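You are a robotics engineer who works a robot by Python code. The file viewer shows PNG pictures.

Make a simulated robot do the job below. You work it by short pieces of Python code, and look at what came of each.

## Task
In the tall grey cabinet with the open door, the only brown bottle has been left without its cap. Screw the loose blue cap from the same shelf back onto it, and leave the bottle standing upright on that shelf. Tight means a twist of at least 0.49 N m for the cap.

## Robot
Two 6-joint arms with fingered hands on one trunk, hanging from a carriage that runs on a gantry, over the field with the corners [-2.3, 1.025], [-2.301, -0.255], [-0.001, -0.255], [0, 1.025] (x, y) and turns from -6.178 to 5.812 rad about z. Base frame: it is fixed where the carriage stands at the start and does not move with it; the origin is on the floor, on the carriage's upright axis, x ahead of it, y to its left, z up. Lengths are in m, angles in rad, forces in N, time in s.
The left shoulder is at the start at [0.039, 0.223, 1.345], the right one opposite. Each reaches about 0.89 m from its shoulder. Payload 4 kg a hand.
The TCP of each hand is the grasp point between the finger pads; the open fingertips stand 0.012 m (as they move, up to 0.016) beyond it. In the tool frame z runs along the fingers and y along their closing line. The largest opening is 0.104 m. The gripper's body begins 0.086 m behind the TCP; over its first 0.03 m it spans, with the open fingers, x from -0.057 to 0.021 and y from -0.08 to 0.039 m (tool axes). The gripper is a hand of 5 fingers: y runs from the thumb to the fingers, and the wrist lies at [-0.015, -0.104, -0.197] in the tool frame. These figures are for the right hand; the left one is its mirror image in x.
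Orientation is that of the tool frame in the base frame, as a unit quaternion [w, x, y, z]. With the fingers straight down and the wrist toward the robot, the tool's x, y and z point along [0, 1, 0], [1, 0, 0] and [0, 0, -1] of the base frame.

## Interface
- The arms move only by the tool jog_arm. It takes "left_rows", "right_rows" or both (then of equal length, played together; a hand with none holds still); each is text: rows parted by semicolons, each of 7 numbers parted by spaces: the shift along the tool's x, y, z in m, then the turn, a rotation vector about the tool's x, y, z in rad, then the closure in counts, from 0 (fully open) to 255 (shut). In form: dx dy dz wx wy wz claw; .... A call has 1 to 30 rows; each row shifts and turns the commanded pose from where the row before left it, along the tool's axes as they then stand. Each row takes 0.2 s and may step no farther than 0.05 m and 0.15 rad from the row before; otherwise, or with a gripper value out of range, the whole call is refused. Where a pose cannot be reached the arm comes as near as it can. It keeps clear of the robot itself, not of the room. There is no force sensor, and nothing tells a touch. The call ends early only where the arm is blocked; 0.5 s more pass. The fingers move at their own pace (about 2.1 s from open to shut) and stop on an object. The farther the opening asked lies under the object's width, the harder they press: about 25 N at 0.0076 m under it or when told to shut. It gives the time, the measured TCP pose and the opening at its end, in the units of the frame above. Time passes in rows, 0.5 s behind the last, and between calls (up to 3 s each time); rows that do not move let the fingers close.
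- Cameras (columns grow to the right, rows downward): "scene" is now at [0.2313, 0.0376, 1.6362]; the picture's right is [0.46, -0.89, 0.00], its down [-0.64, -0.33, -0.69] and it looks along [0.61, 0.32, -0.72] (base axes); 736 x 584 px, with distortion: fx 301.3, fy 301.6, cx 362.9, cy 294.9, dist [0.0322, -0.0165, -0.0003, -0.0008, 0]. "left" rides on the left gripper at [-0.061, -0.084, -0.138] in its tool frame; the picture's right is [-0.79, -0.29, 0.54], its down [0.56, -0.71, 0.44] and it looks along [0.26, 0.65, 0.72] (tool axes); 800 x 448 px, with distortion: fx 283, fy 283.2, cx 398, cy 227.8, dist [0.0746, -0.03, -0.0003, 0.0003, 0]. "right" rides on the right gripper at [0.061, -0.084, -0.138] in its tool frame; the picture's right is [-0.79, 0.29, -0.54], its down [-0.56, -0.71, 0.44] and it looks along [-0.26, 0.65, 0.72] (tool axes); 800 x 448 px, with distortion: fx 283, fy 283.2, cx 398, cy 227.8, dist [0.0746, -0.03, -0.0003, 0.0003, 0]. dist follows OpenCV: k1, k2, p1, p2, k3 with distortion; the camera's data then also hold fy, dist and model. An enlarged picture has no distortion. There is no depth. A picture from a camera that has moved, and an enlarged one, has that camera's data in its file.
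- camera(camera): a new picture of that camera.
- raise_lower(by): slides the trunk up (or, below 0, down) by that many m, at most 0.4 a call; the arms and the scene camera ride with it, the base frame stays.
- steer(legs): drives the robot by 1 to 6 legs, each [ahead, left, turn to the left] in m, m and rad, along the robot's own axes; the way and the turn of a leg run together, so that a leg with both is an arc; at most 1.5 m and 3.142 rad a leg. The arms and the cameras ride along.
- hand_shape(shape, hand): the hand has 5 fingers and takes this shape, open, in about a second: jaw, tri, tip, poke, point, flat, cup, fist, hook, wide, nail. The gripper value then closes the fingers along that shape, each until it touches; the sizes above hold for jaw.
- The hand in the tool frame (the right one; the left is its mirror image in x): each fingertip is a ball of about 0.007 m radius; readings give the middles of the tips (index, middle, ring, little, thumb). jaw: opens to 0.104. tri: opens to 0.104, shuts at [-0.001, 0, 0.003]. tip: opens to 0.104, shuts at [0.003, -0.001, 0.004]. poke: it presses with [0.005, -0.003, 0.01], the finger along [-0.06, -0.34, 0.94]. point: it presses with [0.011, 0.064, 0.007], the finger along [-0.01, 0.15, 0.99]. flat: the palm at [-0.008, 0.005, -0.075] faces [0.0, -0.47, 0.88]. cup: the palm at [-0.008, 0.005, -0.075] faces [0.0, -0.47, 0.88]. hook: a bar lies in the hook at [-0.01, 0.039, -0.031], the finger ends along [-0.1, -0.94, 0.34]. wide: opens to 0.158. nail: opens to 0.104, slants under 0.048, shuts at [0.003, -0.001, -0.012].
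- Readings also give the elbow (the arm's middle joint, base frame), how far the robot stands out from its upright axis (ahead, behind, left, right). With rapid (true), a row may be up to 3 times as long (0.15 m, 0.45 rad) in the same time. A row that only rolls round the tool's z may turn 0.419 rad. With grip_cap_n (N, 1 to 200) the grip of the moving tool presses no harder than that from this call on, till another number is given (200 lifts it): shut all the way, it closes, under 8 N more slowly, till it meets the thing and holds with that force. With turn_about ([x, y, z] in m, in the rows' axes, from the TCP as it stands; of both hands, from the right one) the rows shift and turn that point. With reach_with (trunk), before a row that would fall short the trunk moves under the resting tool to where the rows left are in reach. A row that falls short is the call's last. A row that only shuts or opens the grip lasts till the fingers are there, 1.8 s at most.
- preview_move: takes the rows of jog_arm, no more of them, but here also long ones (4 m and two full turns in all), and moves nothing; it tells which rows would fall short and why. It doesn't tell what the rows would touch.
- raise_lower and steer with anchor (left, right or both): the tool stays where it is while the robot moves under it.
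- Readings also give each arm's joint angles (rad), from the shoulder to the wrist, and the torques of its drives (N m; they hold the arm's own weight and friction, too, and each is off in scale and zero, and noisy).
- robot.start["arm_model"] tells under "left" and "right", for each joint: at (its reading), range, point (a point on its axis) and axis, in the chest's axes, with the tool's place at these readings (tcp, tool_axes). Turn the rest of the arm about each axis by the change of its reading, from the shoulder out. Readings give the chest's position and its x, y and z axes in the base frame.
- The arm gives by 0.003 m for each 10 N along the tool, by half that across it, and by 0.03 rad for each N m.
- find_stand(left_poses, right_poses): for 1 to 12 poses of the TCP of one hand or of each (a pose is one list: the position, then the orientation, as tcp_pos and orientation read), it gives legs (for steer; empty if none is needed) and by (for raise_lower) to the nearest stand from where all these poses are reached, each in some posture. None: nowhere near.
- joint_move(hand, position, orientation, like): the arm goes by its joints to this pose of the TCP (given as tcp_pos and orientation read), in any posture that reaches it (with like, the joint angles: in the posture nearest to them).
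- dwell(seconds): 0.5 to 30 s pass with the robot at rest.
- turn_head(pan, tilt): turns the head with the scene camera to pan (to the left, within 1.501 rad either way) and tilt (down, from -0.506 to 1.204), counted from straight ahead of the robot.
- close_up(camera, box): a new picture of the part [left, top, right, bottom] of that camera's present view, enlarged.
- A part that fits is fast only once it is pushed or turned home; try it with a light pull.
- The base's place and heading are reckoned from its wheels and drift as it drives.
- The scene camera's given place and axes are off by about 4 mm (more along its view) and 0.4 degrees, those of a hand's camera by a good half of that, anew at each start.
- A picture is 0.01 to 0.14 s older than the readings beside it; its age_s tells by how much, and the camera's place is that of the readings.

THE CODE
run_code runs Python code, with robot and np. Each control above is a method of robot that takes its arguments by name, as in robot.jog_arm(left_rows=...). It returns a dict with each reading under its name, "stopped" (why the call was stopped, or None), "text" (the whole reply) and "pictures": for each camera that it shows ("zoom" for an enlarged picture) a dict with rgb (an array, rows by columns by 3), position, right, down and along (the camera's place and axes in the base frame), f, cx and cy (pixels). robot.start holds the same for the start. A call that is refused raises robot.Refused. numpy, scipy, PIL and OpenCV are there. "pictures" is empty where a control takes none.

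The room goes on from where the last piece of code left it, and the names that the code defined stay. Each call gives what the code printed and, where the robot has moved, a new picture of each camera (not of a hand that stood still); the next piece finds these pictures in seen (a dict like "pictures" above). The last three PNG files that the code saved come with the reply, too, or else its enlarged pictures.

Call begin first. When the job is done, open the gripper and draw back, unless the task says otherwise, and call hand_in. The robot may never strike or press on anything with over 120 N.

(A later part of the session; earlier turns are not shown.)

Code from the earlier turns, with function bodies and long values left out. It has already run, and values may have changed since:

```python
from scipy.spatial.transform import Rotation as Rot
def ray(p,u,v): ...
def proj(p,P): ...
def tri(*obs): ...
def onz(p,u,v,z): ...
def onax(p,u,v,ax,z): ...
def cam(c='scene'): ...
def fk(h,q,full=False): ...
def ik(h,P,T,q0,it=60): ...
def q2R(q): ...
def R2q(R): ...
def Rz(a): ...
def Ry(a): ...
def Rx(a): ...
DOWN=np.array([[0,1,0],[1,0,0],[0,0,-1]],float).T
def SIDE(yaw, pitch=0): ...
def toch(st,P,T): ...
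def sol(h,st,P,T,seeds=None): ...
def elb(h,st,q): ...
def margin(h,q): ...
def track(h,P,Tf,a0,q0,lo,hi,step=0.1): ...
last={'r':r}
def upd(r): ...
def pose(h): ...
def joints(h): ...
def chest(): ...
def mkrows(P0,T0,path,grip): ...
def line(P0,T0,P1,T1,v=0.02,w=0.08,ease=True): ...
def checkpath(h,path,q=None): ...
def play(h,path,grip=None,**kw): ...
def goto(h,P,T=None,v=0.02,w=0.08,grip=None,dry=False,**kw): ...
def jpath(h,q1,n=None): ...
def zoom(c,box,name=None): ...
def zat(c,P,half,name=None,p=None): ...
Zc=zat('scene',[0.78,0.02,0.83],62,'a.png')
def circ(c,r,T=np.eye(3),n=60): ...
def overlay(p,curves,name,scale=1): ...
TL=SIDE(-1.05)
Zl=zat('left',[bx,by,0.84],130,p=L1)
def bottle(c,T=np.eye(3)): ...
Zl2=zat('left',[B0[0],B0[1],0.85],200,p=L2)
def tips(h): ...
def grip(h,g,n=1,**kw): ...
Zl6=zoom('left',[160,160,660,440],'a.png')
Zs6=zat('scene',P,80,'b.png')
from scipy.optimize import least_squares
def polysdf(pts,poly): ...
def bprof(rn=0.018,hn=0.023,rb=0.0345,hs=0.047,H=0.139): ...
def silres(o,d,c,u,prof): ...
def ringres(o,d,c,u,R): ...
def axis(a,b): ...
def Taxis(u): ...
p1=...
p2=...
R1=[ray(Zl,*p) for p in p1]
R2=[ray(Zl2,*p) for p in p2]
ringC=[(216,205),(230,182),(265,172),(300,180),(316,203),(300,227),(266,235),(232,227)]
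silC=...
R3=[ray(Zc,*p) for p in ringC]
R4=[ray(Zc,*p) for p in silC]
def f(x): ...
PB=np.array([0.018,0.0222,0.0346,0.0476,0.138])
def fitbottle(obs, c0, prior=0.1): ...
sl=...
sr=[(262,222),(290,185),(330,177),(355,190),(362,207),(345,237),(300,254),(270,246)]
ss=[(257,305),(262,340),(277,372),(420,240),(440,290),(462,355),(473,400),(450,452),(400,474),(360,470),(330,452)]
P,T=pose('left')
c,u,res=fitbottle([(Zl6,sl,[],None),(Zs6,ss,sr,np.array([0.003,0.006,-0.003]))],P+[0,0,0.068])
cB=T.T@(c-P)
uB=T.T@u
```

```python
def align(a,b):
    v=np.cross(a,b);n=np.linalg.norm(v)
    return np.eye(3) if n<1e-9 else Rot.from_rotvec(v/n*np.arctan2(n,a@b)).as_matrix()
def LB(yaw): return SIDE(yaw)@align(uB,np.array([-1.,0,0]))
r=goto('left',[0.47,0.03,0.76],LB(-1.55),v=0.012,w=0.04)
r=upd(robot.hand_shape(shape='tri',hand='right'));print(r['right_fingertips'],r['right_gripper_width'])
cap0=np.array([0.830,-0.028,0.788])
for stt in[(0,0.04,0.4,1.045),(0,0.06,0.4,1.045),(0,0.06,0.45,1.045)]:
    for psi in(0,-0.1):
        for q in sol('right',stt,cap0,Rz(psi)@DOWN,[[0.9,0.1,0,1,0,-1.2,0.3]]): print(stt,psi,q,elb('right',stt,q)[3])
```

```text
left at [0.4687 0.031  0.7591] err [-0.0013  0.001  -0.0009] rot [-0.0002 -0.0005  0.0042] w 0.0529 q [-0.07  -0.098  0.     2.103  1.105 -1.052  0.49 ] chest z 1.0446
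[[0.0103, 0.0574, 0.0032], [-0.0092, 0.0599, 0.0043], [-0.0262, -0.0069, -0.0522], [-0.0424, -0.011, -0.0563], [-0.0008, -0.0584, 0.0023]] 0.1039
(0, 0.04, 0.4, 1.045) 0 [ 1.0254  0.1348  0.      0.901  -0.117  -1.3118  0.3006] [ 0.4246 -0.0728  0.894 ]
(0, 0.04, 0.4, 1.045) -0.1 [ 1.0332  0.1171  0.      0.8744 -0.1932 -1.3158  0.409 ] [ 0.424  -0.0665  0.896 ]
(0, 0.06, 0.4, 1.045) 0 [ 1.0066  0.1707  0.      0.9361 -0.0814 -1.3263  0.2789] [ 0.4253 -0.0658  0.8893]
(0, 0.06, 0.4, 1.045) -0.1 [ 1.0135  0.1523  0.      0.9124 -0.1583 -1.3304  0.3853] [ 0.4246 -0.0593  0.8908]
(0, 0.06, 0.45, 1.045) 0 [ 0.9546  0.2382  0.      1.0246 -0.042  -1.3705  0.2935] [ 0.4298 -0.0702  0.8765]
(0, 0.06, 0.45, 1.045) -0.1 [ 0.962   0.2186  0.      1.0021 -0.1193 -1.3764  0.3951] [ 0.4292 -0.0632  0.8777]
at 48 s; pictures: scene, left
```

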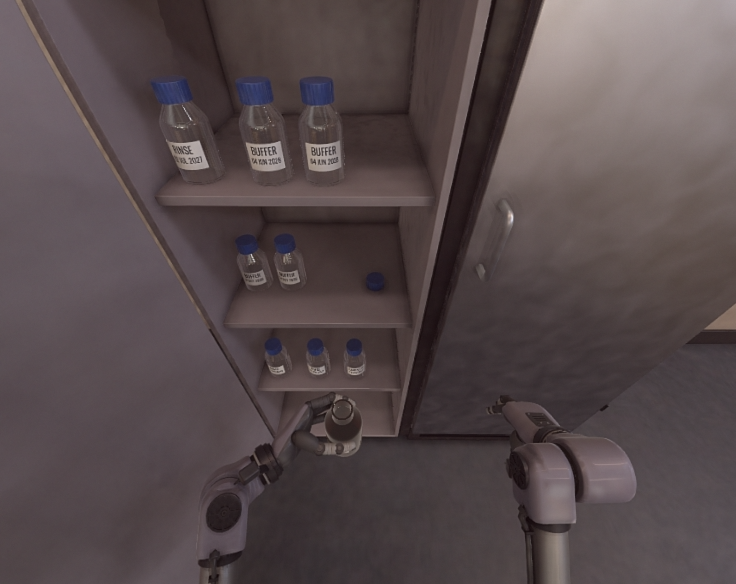

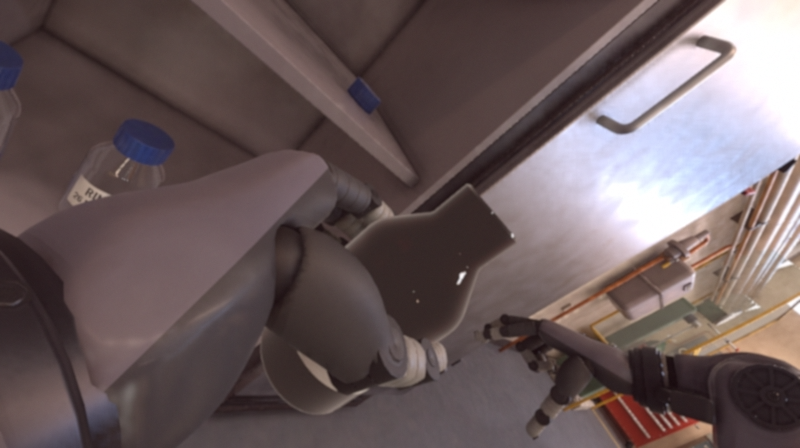

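```python
Zk=zat('left',[0.83,-0.028,0.785],67)
overlay(Zk,[circ([0.83,-0.028,0.796],0.024),circ([0.83,-0.028,0.770],0.024),np.linspace([0.697,-0.113,0.77],[0.697,0.33,0.77],300)],'a.png')
Zk2=zat('scene',[0.83,-0.028,0.785],62,'b.png')
r=upd(robot.steer(legs=[[0,0.05,0],[0,0,0.42]]));print(r['stopped'],r['robot x, y, heading'],r['chest position'],r['chest axes'])
r=upd(robot.turn_head(pan=-0.42,tilt=0.8))
print(pose('left'),pose('right'))
```

```text
None [-0.0018, 0.0512, 0.424] [-0.0018, 0.0484, 1.0441] [[0.9097, 0.4153, -0.0001], [-0.4153, 0.9097, -0.0001], [0.0001, 0.0001, 1.0]]
(array([0.4146, 0.2725, 0.7605]), array([[-0.0081,  0.8978,  0.4404],
       [ 0.0966,  0.4391, -0.8933],
       [-0.9953,  0.0353, -0.0902]])) (array([ 0.5436, -0.0096,  0.6903]), array([[-0.4146,  0.91  , -0.0011],
       [ 0.91  ,  0.4146, -0.0017],
       [-0.0011, -0.0017, -1.    ]]))
at 52 s; pictures: scene, right, left, a.png, b.png
```

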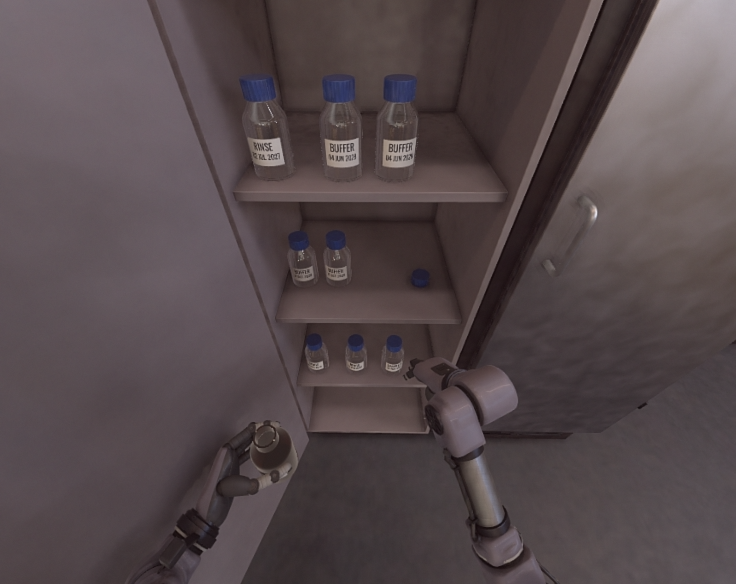

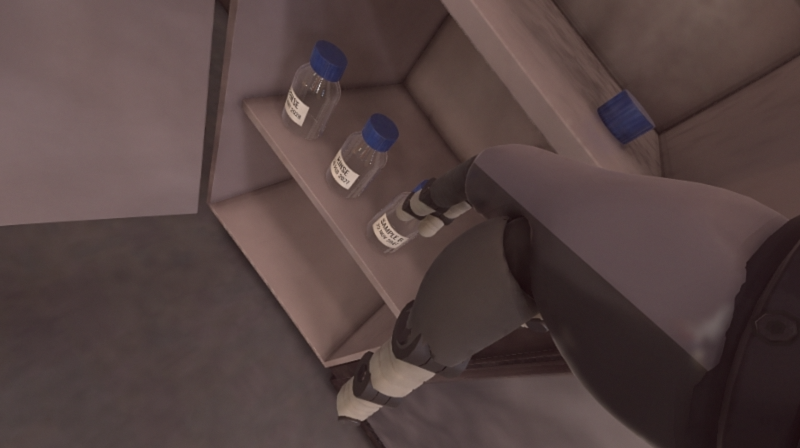

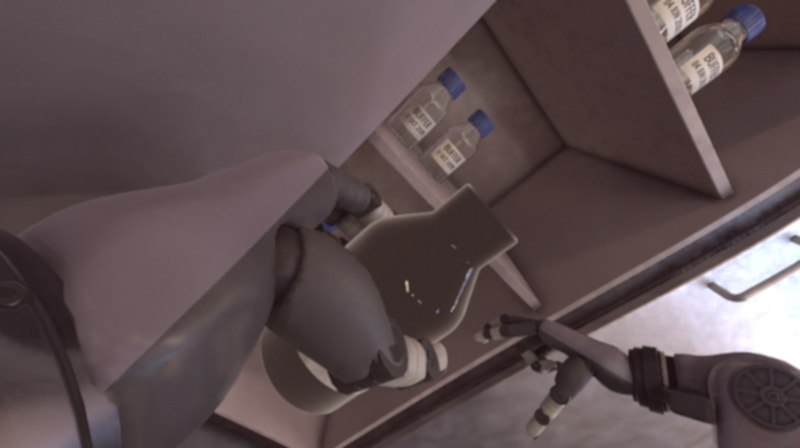

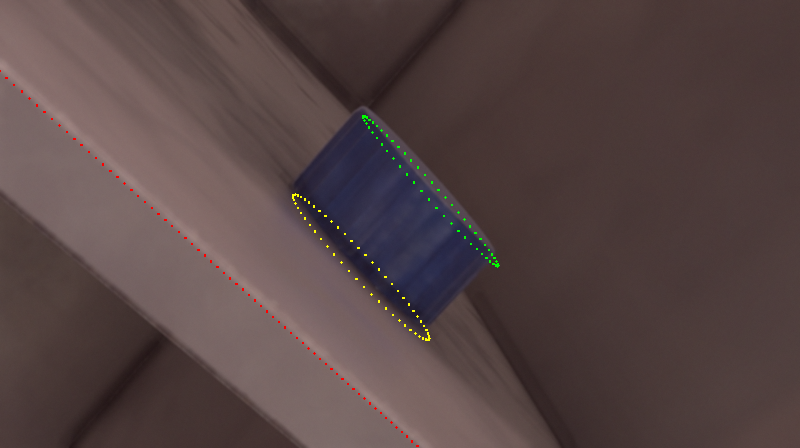

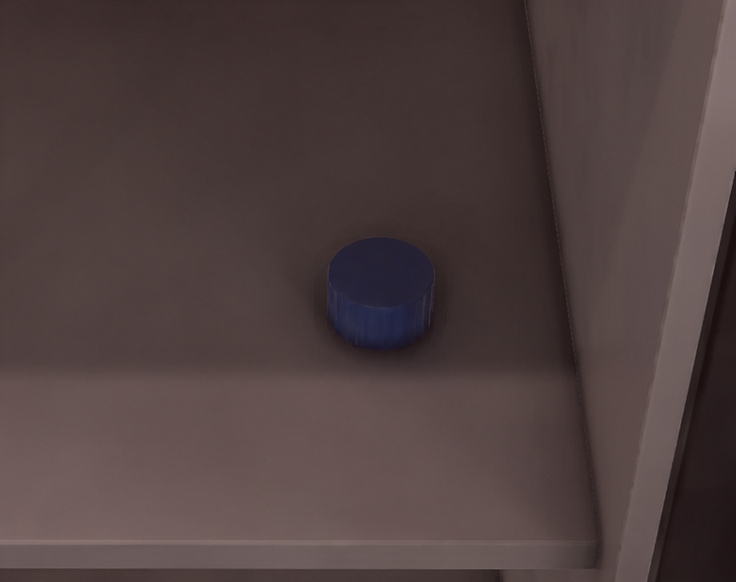

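```python
R0=cam('right');Zr0=zat('right',[0.83,-0.028,0.785],67,p=R0)
TR=Rz(-0.08)@DOWN
r=goto('right',[0.585,-0.025,0.815],TR,v=0.015,w=0.06)
upd(robot.dwell(seconds=0.5))
P,T=pose('right');W=P+T@[-0.015,-0.1044,-0.1973];print('wrist',W)
Lw=cam('left')
overlay(Lw,[W+circ([0,0,0],0.045,Rx(np.pi/2))+[0,0.0625+0.045,0],W+circ([0,0,0],0.045,Rx(np.pi/2)),tips('right')],'a.png',2)
overlay(Zr0,[circ([0.83,-0.028,0.796],0.024),circ([0.83,-0.028,0.770],0.024)],'b.png')
```

```text
right at [ 0.583  -0.0247  0.8154] err [-0.002   0.0003  0.0004] rot [ 0.0028 -0.0001 -0.0006] w 0.1039 q [ 0.496 -0.044  0.     2.087 -0.37  -1.97   0.267] chest z 1.0441
wrist [ 0.4777 -0.0319  1.0127]
at 56 s; pictures: scene, right, a.png, b.png
```

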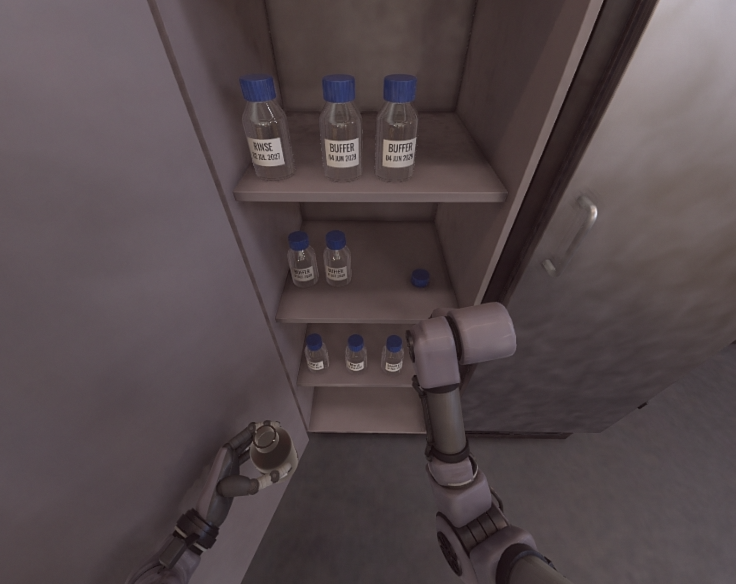

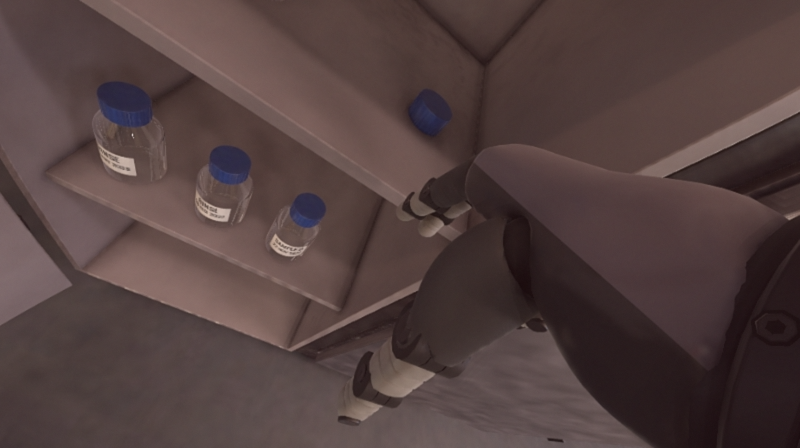

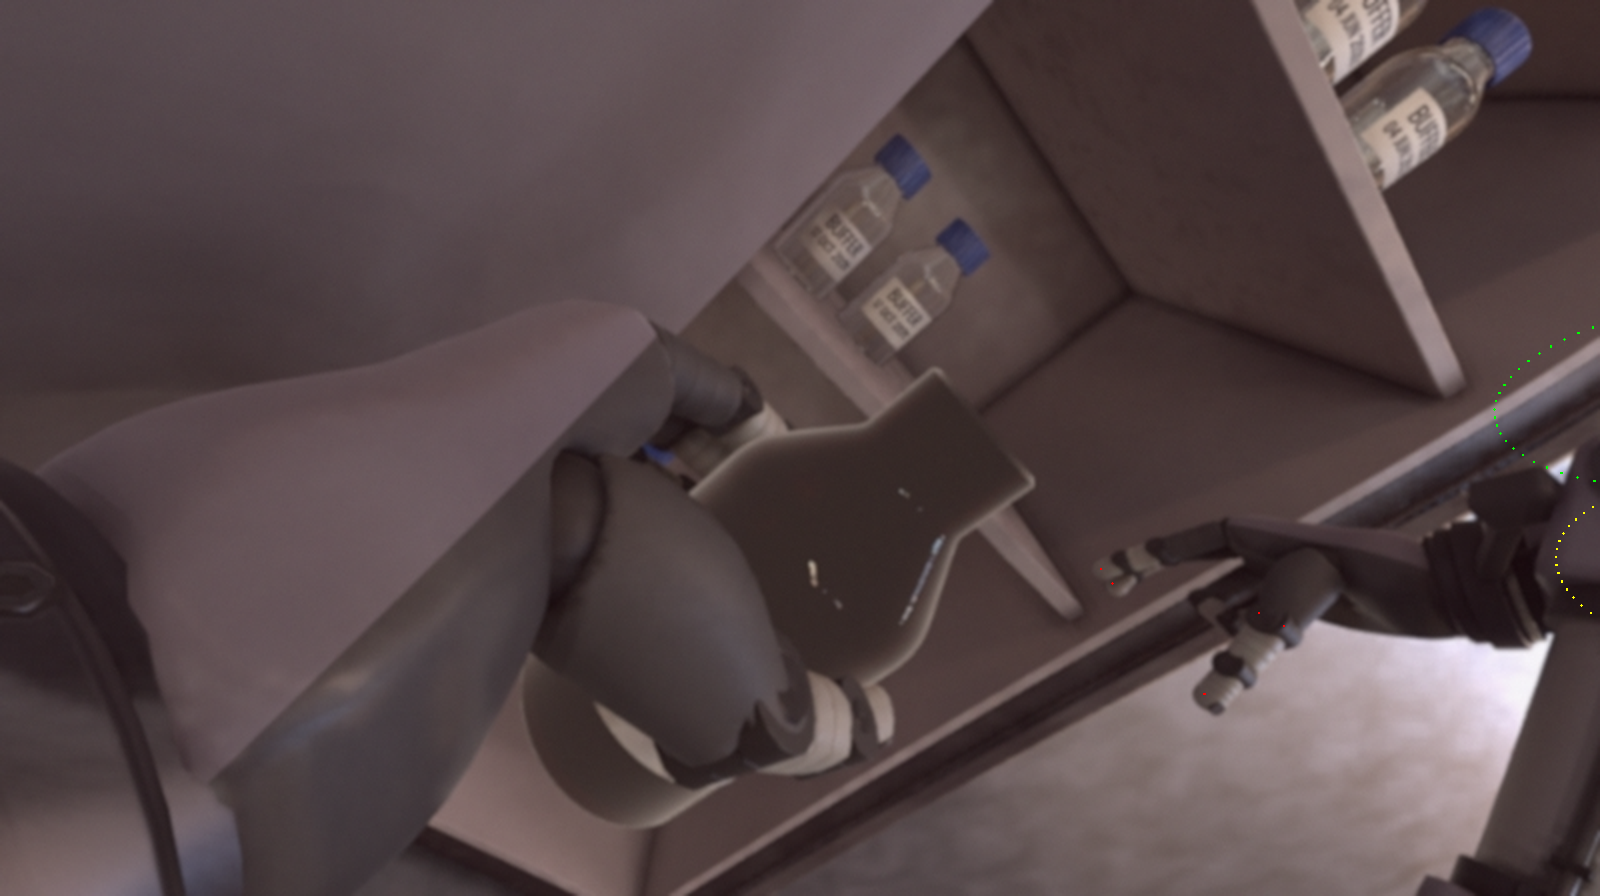

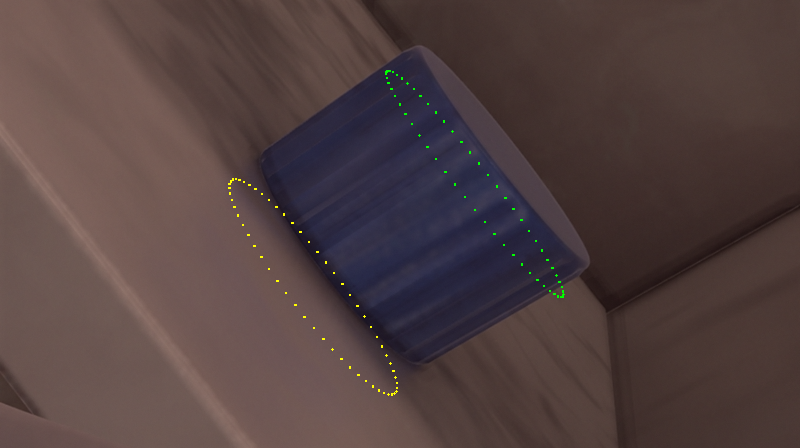

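```python
def sphere_outline(p,c,r):
    d=c-np.array(p['position']);d/=np.linalg.norm(d);return circ(c,r,align(np.array([0,0,1.]),d),40)
R1=cam('right')
Zt=zoom('right',[270,160,770,440])
tp=tips('right')
overlay(Zt,[sphere_outline(Zt,tp[i],0.007) for i in(0,1,4)],'a.png',2)
Zr1=zat('right',[0.83,-0.028,0.785],67,p=R1)
overlay(Zr1,[circ([0.83,-0.028,0.796],0.024),circ([0.83,-0.028,0.770],0.024)],'b.png')
Zs7=zat('scene',[0.83,-0.028,0.785],62)
overlay(Zs7,[circ([0.83,-0.028,0.796],0.024),circ([0.83,-0.028,0.770],0.024),np.linspace([0.697,-0.113,0.77],[0.697,0.33,0.77],300),np.linspace([0.697,-0.113,0.77],[1.1,-0.113,0.77],300)],'c.png')
```

```text
at 56 s; pictures: a.png, b.png, c.png
```

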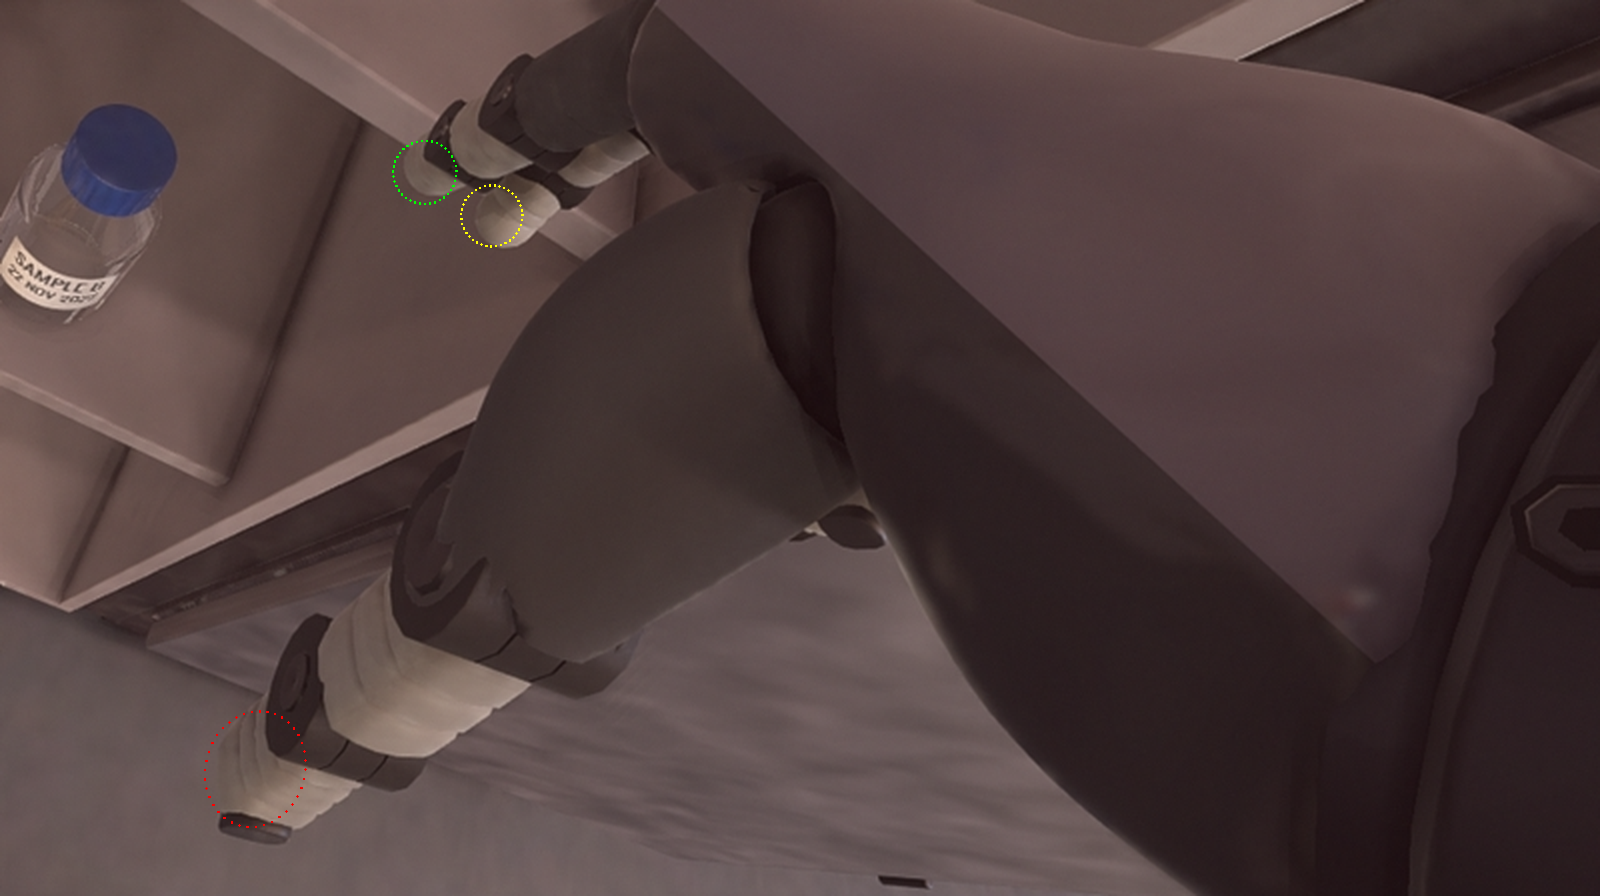

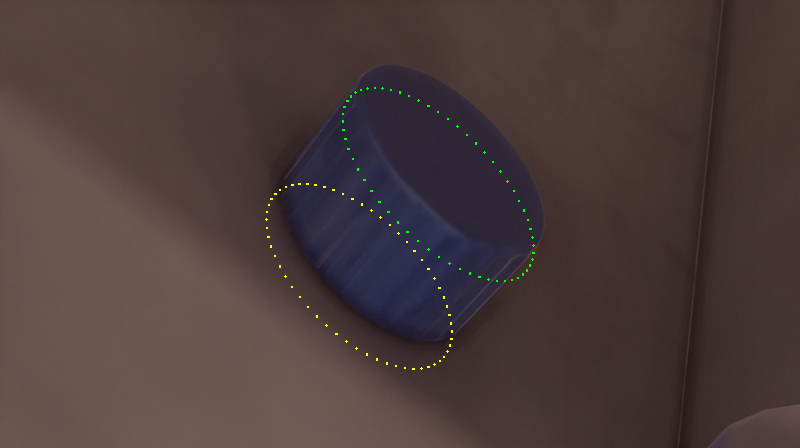

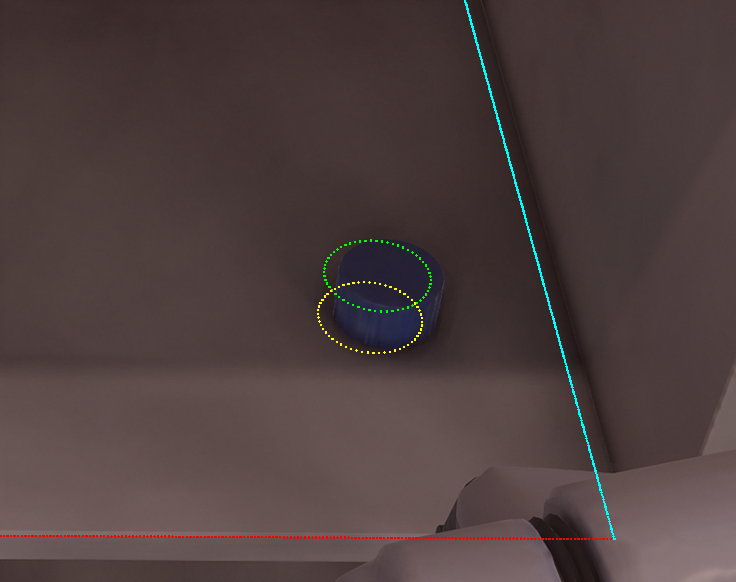

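```python
def TRt(t,psi=-0.08): return Rz(psi)@Ry(-t)@DOWN
print(TRt(0.12)[:,2])
r=goto('right',[0.68,-0.02,0.822],TRt(0.12),v=0.012,w=0.04)
r=goto('right',[0.745,-0.024,0.822],TRt(0.12),v=0.01,w=0.04)
upd(robot.dwell(seconds=0.5))
R2_=cam('right');Zr2=zat('right',[0.83,-0.028,0.785],90,p=R2_)
overlay(Zr2,[circ([0.83,-0.028,0.796],0.024),circ([0.83,-0.028,0.770],0.024)],'b.png')
Lw=cam('left');Zlw=zoom('left',[500,100,800,320],'a.png')
```

```text
[ 0.1193 -0.0096 -0.9928]
right at [ 0.6798 -0.0197  0.821 ] err [-0.0002  0.0003 -0.001 ] rot [-0.0066  0.0013  0.0017] w 0.1039 q [ 0.607  0.049  0.     1.808 -0.302 -1.712  0.339] chest z 1.0441
right at [ 0.7449 -0.024   0.8232] err [-0.0001  0.      0.0012] rot [ 0.0021  0.001  -0.0006] w 0.1039 q [ 0.733  0.122  0.     1.555 -0.22  -1.59   0.375] chest z 1.0441
at 62 s; pictures: scene, right, b.png, a.png
```

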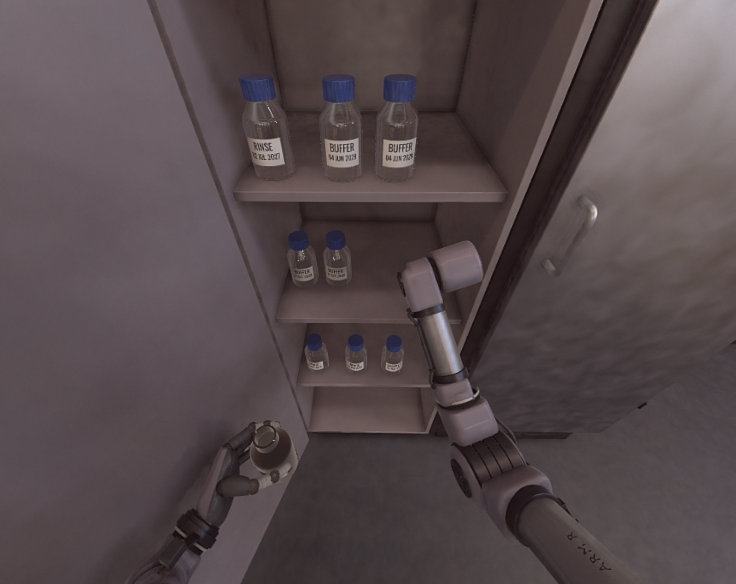

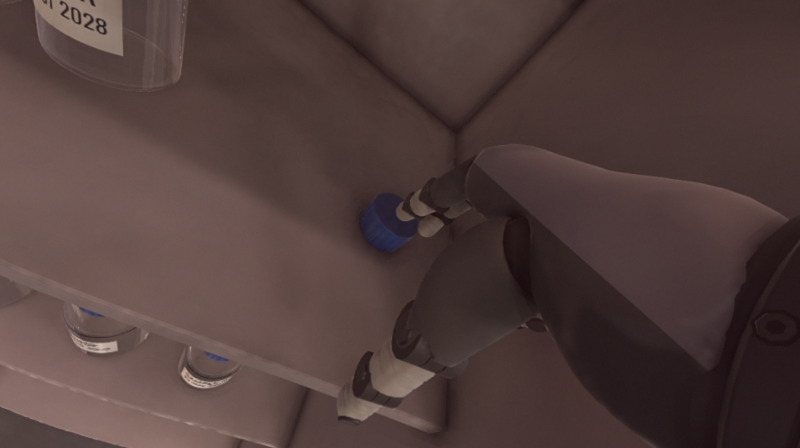

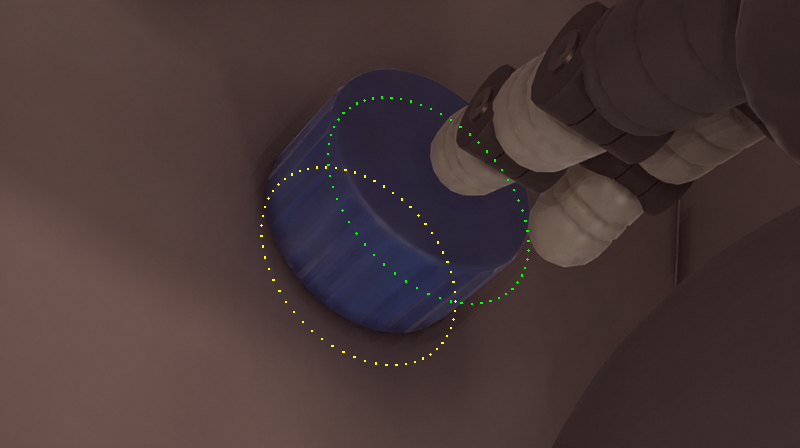

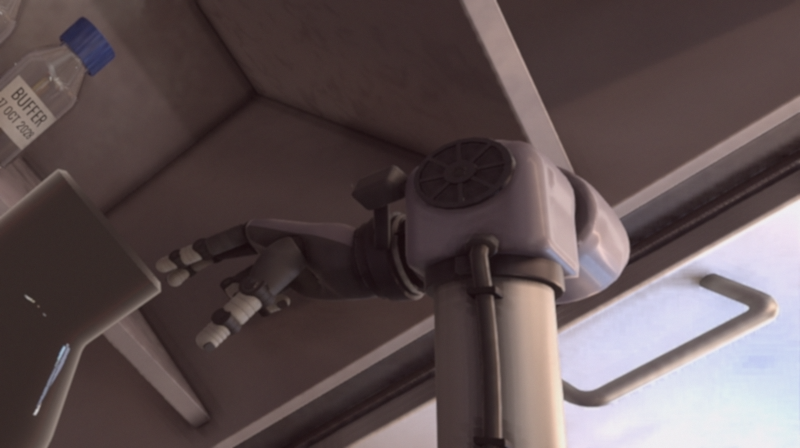

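```python
print(tri((Zr0,503,155),(Zr1,452,158),(Zr2,434,169)))
print(tri((Zr0,503,155),(Zr1,452,158),(Zr2,434,169),(Zs7,391,274)))
P,T=pose('right');W=P+T@[-0.015,-0.1044,-0.1973];print('wrist',W)
for uv,ys in(((578,275),(0.0,0.06)),((552,205),(0.06,)),((535,150),(0.06,)),((575,190),(0.0,)),((630,245),(-0.03,-0.075)),((590,185),(-0.01,)),((620,215),(-0.075,))):
    print(uv,[onax(Zlw,*uv,1,y) for y in ys])
print('disc',onax(Zlw,461,173,1,0.075))
Zs8=zat('scene',W,80,'a.png')
```

```text
(array([ 0.8325, -0.0262,  0.8004]), array([0.0008, 0.0006, 0.0013]))
(array([ 0.8289, -0.0276,  0.8011]), array([0.001 , 0.0015, 0.0038, 0.0063]))
wrist [ 0.6169 -0.029   1.0066]
(578, 275) [array([ 0.5512, -0.    ,  0.9861]), array([0.505 , 0.06  , 0.9594])]
(552, 205) [array([0.5442, 0.06  , 0.9851])]
(535, 150) [array([0.5801, 0.06  , 1.01  ])]
(575, 190) [array([0.599 , 0.    , 1.0303])]
(630, 245) [array([ 0.5743, -0.03  ,  1.0271]), array([ 0.609 , -0.075 ,  1.0504])]
(590, 185) [array([ 0.6054, -0.01  ,  1.0419])]
(620, 215) [array([ 0.6312, -0.075 ,  1.0667])]
disc [0.5796 0.075  0.9762]
at 62 s; pictures: a.png
```

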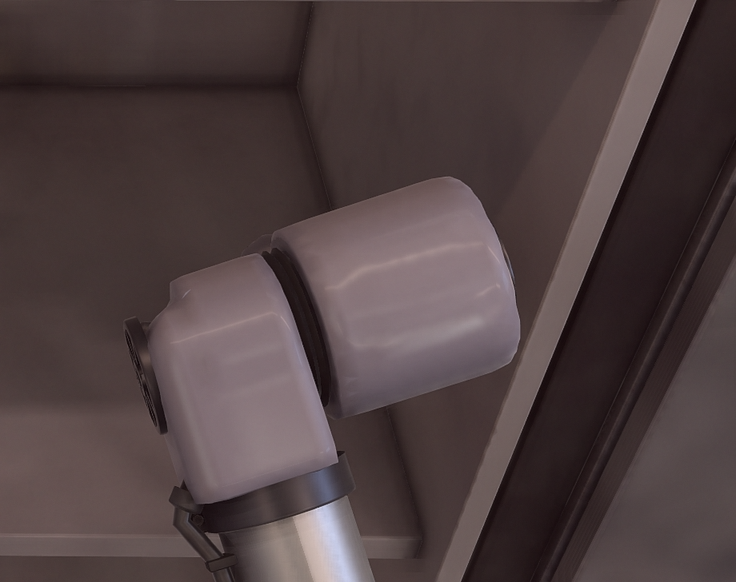

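```python
def wristcyl(h,q=None,P=None,a=(-0.02,0.055),rad=0.042):
    C,R=chest();q=joints(h) if q is None else q
    p,t,pts,axs=fk(h,q,True);W=C+R@pts[5];ax=R@axs[5]
    if h=='left': ax=-ax
    return [circ(W+ax*k,rad,align(np.array([0,0,1.]),ax)) for k in a]
cy=wristcyl('right')
overlay(Zs8,[c-[0.002,0.005,-0.003] for c in cy]+[np.linspace([0.68,-0.118,0.8],[0.68,-0.118,1.1],100),np.linspace([0.697,-0.118,0.8],[0.697,-0.118,1.1],100)],'a.png')
overlay(Zlw,cy,'b.png')
C,R=chest()
for Pg,Tg in(([0.831,-0.026,0.79],TRt(0)),([0.831,-0.026,0.79],TRt(0,-0.15)),([0.831,-0.026,0.82],TRt(0.12)),([0.831,-0.026,0.82],TRt(0.12,-0.15))):
    q,e=ik('right',R.T@(np.array(Pg)-C),R.T@Tg,joints('right'));pts=np.vstack(wristcyl('right',q));print(q,e,pts.min(0),pts.max(0))
```

```text
[ 1.0106  0.1692  0.      0.9259 -0.1467 -1.3413  0.3815] 6.640261587702844e-08 [ 0.6803 -0.098   0.9419] [ 0.7788 -0.0004  1.0406]
[ 1.0181  0.1566  0.      0.9043 -0.1989 -1.3455  0.4556] 1.0048089990417797e-07 [ 0.6802 -0.0912  0.9415] [0.7782 0.0079 1.0424]
[ 0.9541  0.1622  0.      1.0886 -0.1922 -1.3373  0.3853] 1.1580582476478244e-06 [ 0.6578 -0.0965  0.9576] [0.7548 0.0018 1.0582]
[ 0.9632  0.1462  0.      1.063  -0.2548 -1.3423  0.4564] 1.6020433092137098e-06 [ 0.658  -0.0881  0.9573] [0.7541 0.0118 1.0601]
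at 62 s; pictures: a.png, b.png
```

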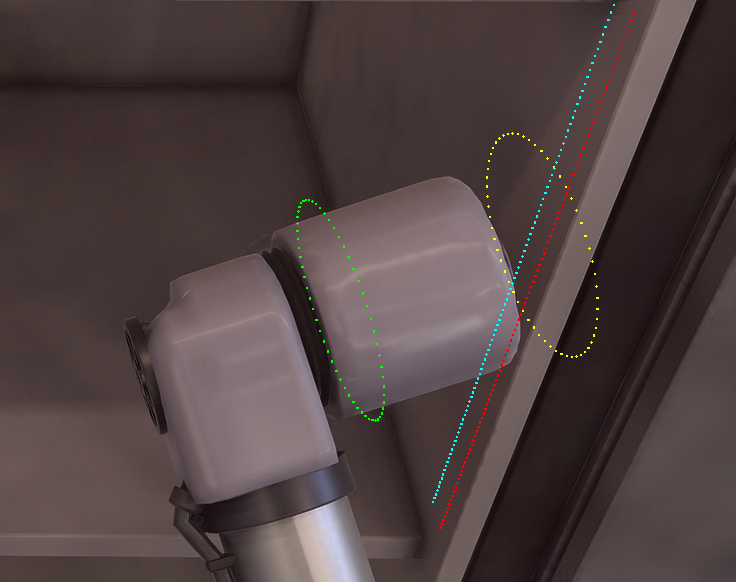

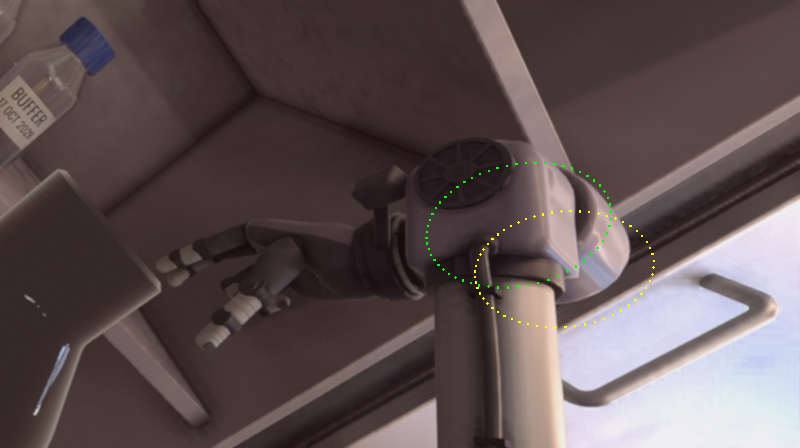

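```python
r=goto('right',[0.831,-0.027,0.821],TRt(0.12),v=0.008,w=0.04)
r=goto('right',[0.831,-0.027,0.801],TRt(0),v=0.004,w=0.02)
upd(robot.dwell(seconds=0.5))
R3_=cam('right');Zr3=zoom('right',[270,200,520,340])
cc=np.array([0.8315,-0.027,0.799])
overlay(Zr3,[circ(cc,0.024),circ(cc-[0,0,0.026],0.024)],'b.png')
Zlw=zoom('left',[480,150,720,300],'a.png')
print(pose('right'))
```

```text
right at [ 0.8318 -0.0273  0.8231] err [ 0.0008 -0.0003  0.0021] rot [ 0.0033 -0.0033 -0.0005] w 0.1039 q [ 0.949  0.168  0.     1.101 -0.185 -1.342  0.384] chest z 1.0441
right at [ 0.8322 -0.0277  0.7992] err [ 0.0012 -0.0007 -0.0018] rot [-0.0001 -0.0028  0.0008] w 0.1039 q [ 1.016  0.175  0.     0.946 -0.141 -1.365  0.374] chest z 1.0441
(array([ 0.8322, -0.0277,  0.7993]), array([[ 0.0791,  0.9969,  0.0028],
       [ 0.9969, -0.0791, -0.0001],
       [ 0.0001,  0.0028, -1.    ]]))
at 68 s; pictures: scene, right, b.png, a.png
```

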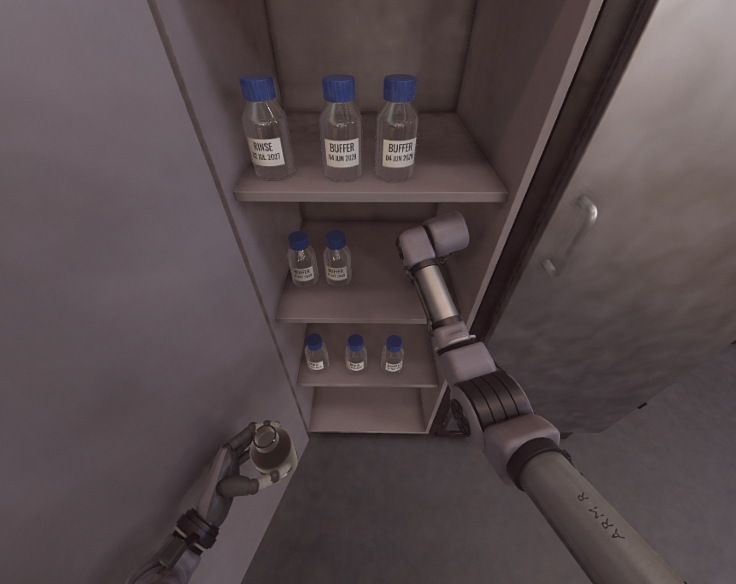

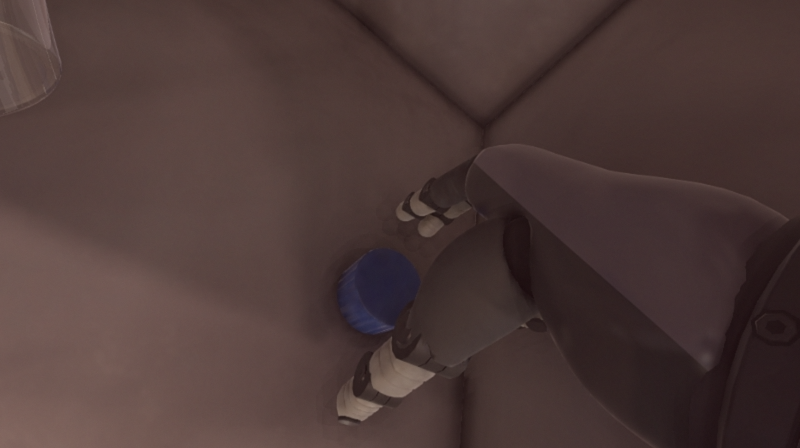

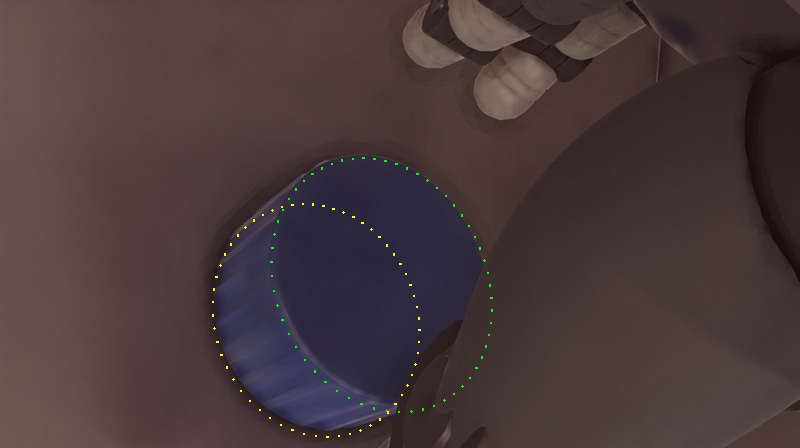

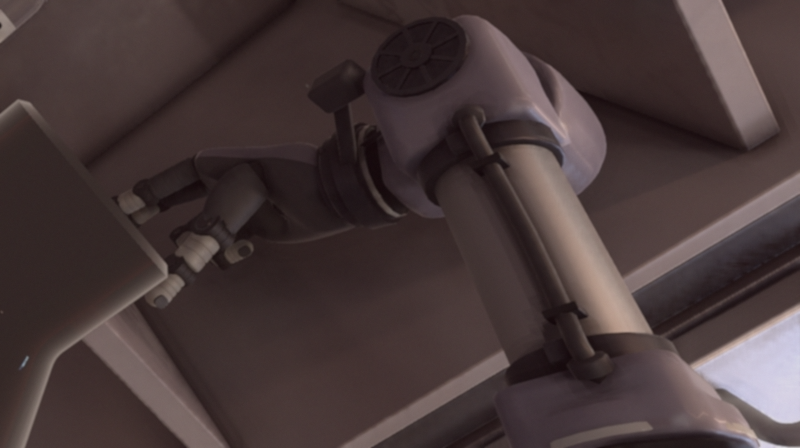

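```python
P,T=pose('left')
r=goto('left',P,LB(-0.98),w=0.03)
Zlw=zat('left',[0.83,-0.027,0.79],67,'a.png')
overlay(Zlw,[circ(cc,0.024),circ(cc-[0,0,0.026],0.024)]+[sphere_outline(Zlw,tips('right')[i],0.007) for i in(0,1,4)],'b.png')
```

```text
left at [0.4148 0.2726 0.7604] err [ 0.0002  0.0001 -0.0001] rot [-0.0051 -0.0025 -0.0069] w 0.0523 q [-0.134 -0.199  0.     2.155  0.97  -0.99   0.492] chest z 1.0441
at 70 s; pictures: scene, left, a.png, b.png
```

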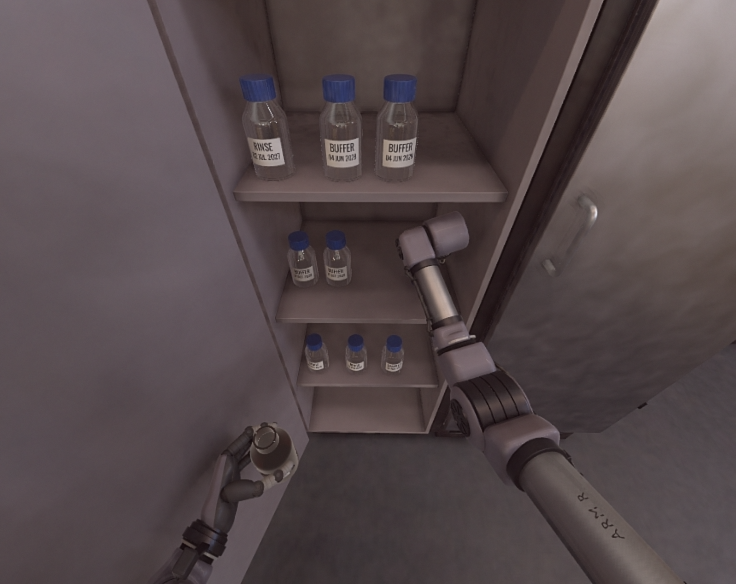

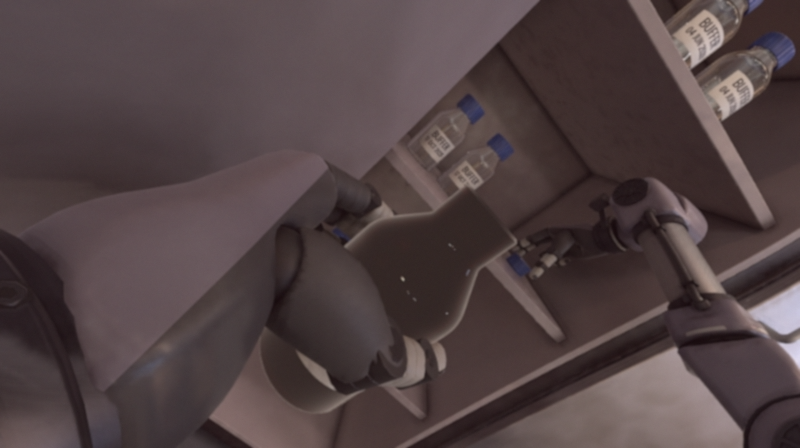

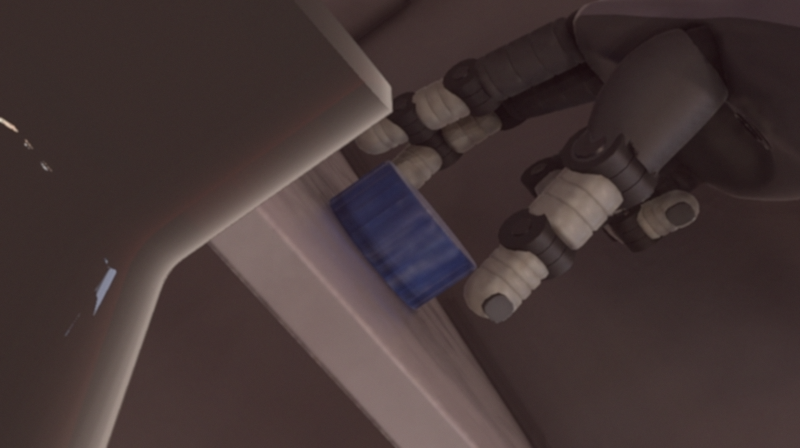

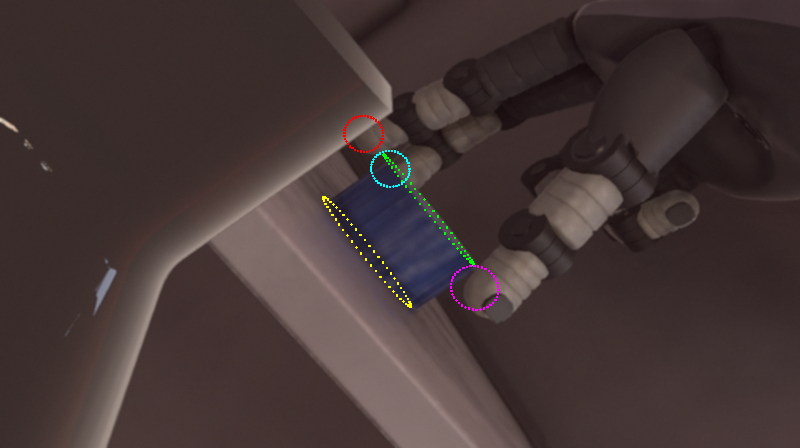

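```python
r=goto('right',[0.8315,-0.027,0.7875],TRt(0),v=0.003)
Zlw=zat('left',[0.83,-0.027,0.79],67,'a.png')
r=grip('right',100)
r=grip('right',255,3,grip_cap_n=6)
r=grip('right',255,3,grip_cap_n=15)
Zlw=zat('left',[0.83,-0.027,0.79],67,'b.png')
Zr4=zoom('right',[270,200,520,340],'c.png')
print(pose('right'))
```

```text
right at [ 0.8324 -0.027   0.7873] err [ 0.0009  0.     -0.0002] rot [-0.0001 -0.0028  0.0008] w 0.1039 q [ 1.     0.173  0.     0.937 -0.141 -1.34   0.379] chest z 1.0441
right w 0.0646 tips [[0.0093, 0.0377, 0.0041], [-0.0102, 0.0385, 0.0039], [-0.0262, -0.0075, -0.0547], [-0.042, -0.01, -0.0619], [0.0, -0.0392, 0.0038]] stopped None
right w 0.0405 tips [[0.0081, 0.0265, 0.0045], [-0.0097, 0.0259, 0.0031], [-0.0261, -0.007, -0.0605], [-0.0419, -0.009, -0.0669], [0.0004, -0.0301, 0.0028]] stopped None
right w 0.0388 tips [[0.0083, 0.0257, 0.0047], [-0.0104, 0.0246, 0.0037], [-0.0274, -0.0051, -0.0651], [-0.043, -0.0066, -0.0713], [0.0009, -0.0291, 0.004]] stopped None
(array([ 0.8323, -0.027 ,  0.7873]), array([[ 0.0791,  0.9969,  0.0028],
       [ 0.9969, -0.0791, -0.0001],
       [ 0.0001,  0.0028, -1.    ]]))
at 76 s; pictures: scene, right, a.png, b.png, c.png
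```

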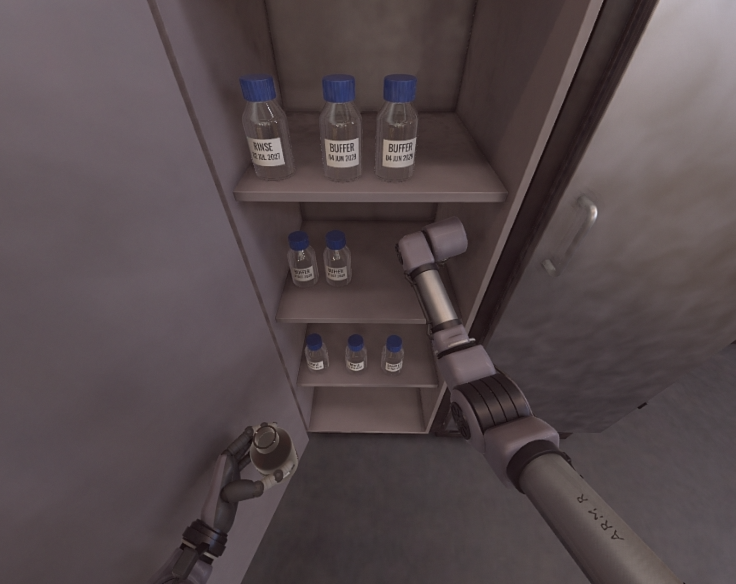

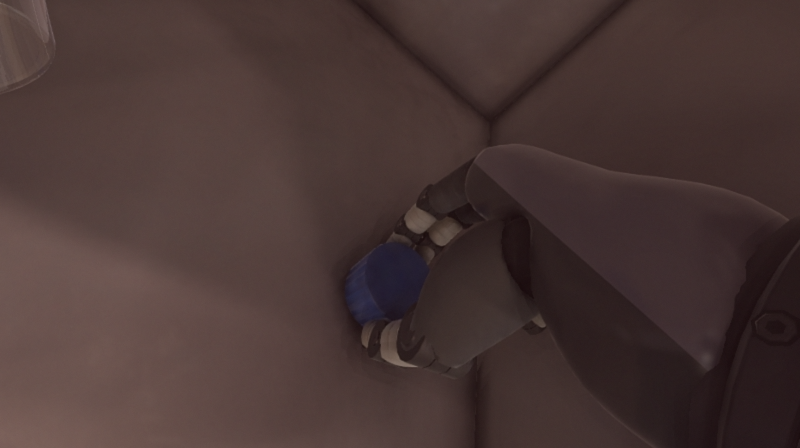

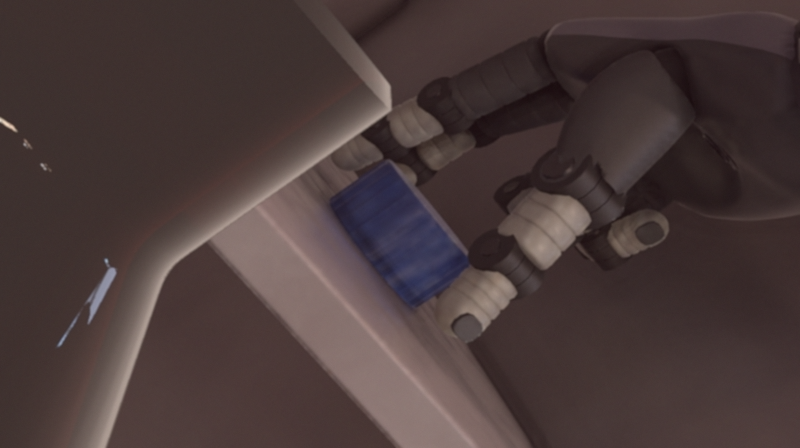

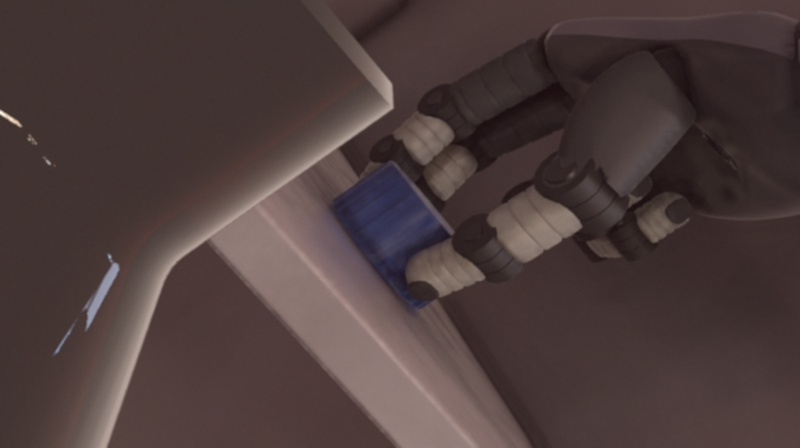

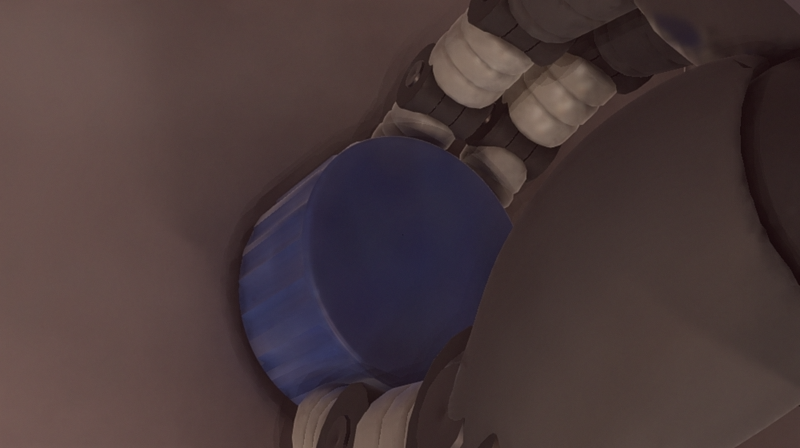

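```python
Pc0,Tc0=pose('right')
r=goto('right',Pc0+[0,0,0.016],TRt(0),v=0.004)
upd(robot.dwell(seconds=1))
Zlw=zat('left',[0.83,-0.027,0.80],67,'b.png')
Zr5=zoom('right',[270,200,520,340],'c.png')
print(last['r']['right_gripper_width'],last['r']['right_fingertips'])
```

```text
right at [ 0.8308 -0.0262  0.8045] err [-0.0015  0.0008  0.0012] rot [ 0.0002  0.0057 -0.0063] w 0.0388 q [ 1.026  0.171  0.     0.942 -0.147 -1.377  0.377] chest z 1.0441
0.0388 [[0.0083, 0.0257, 0.0047], [-0.0104, 0.0246, 0.0037], [-0.0274, -0.0051, -0.0651], [-0.043, -0.0066, -0.0713], [0.0009, -0.0291, 0.004]]
at 80 s; pictures: scene, right, b.png, c.png
```

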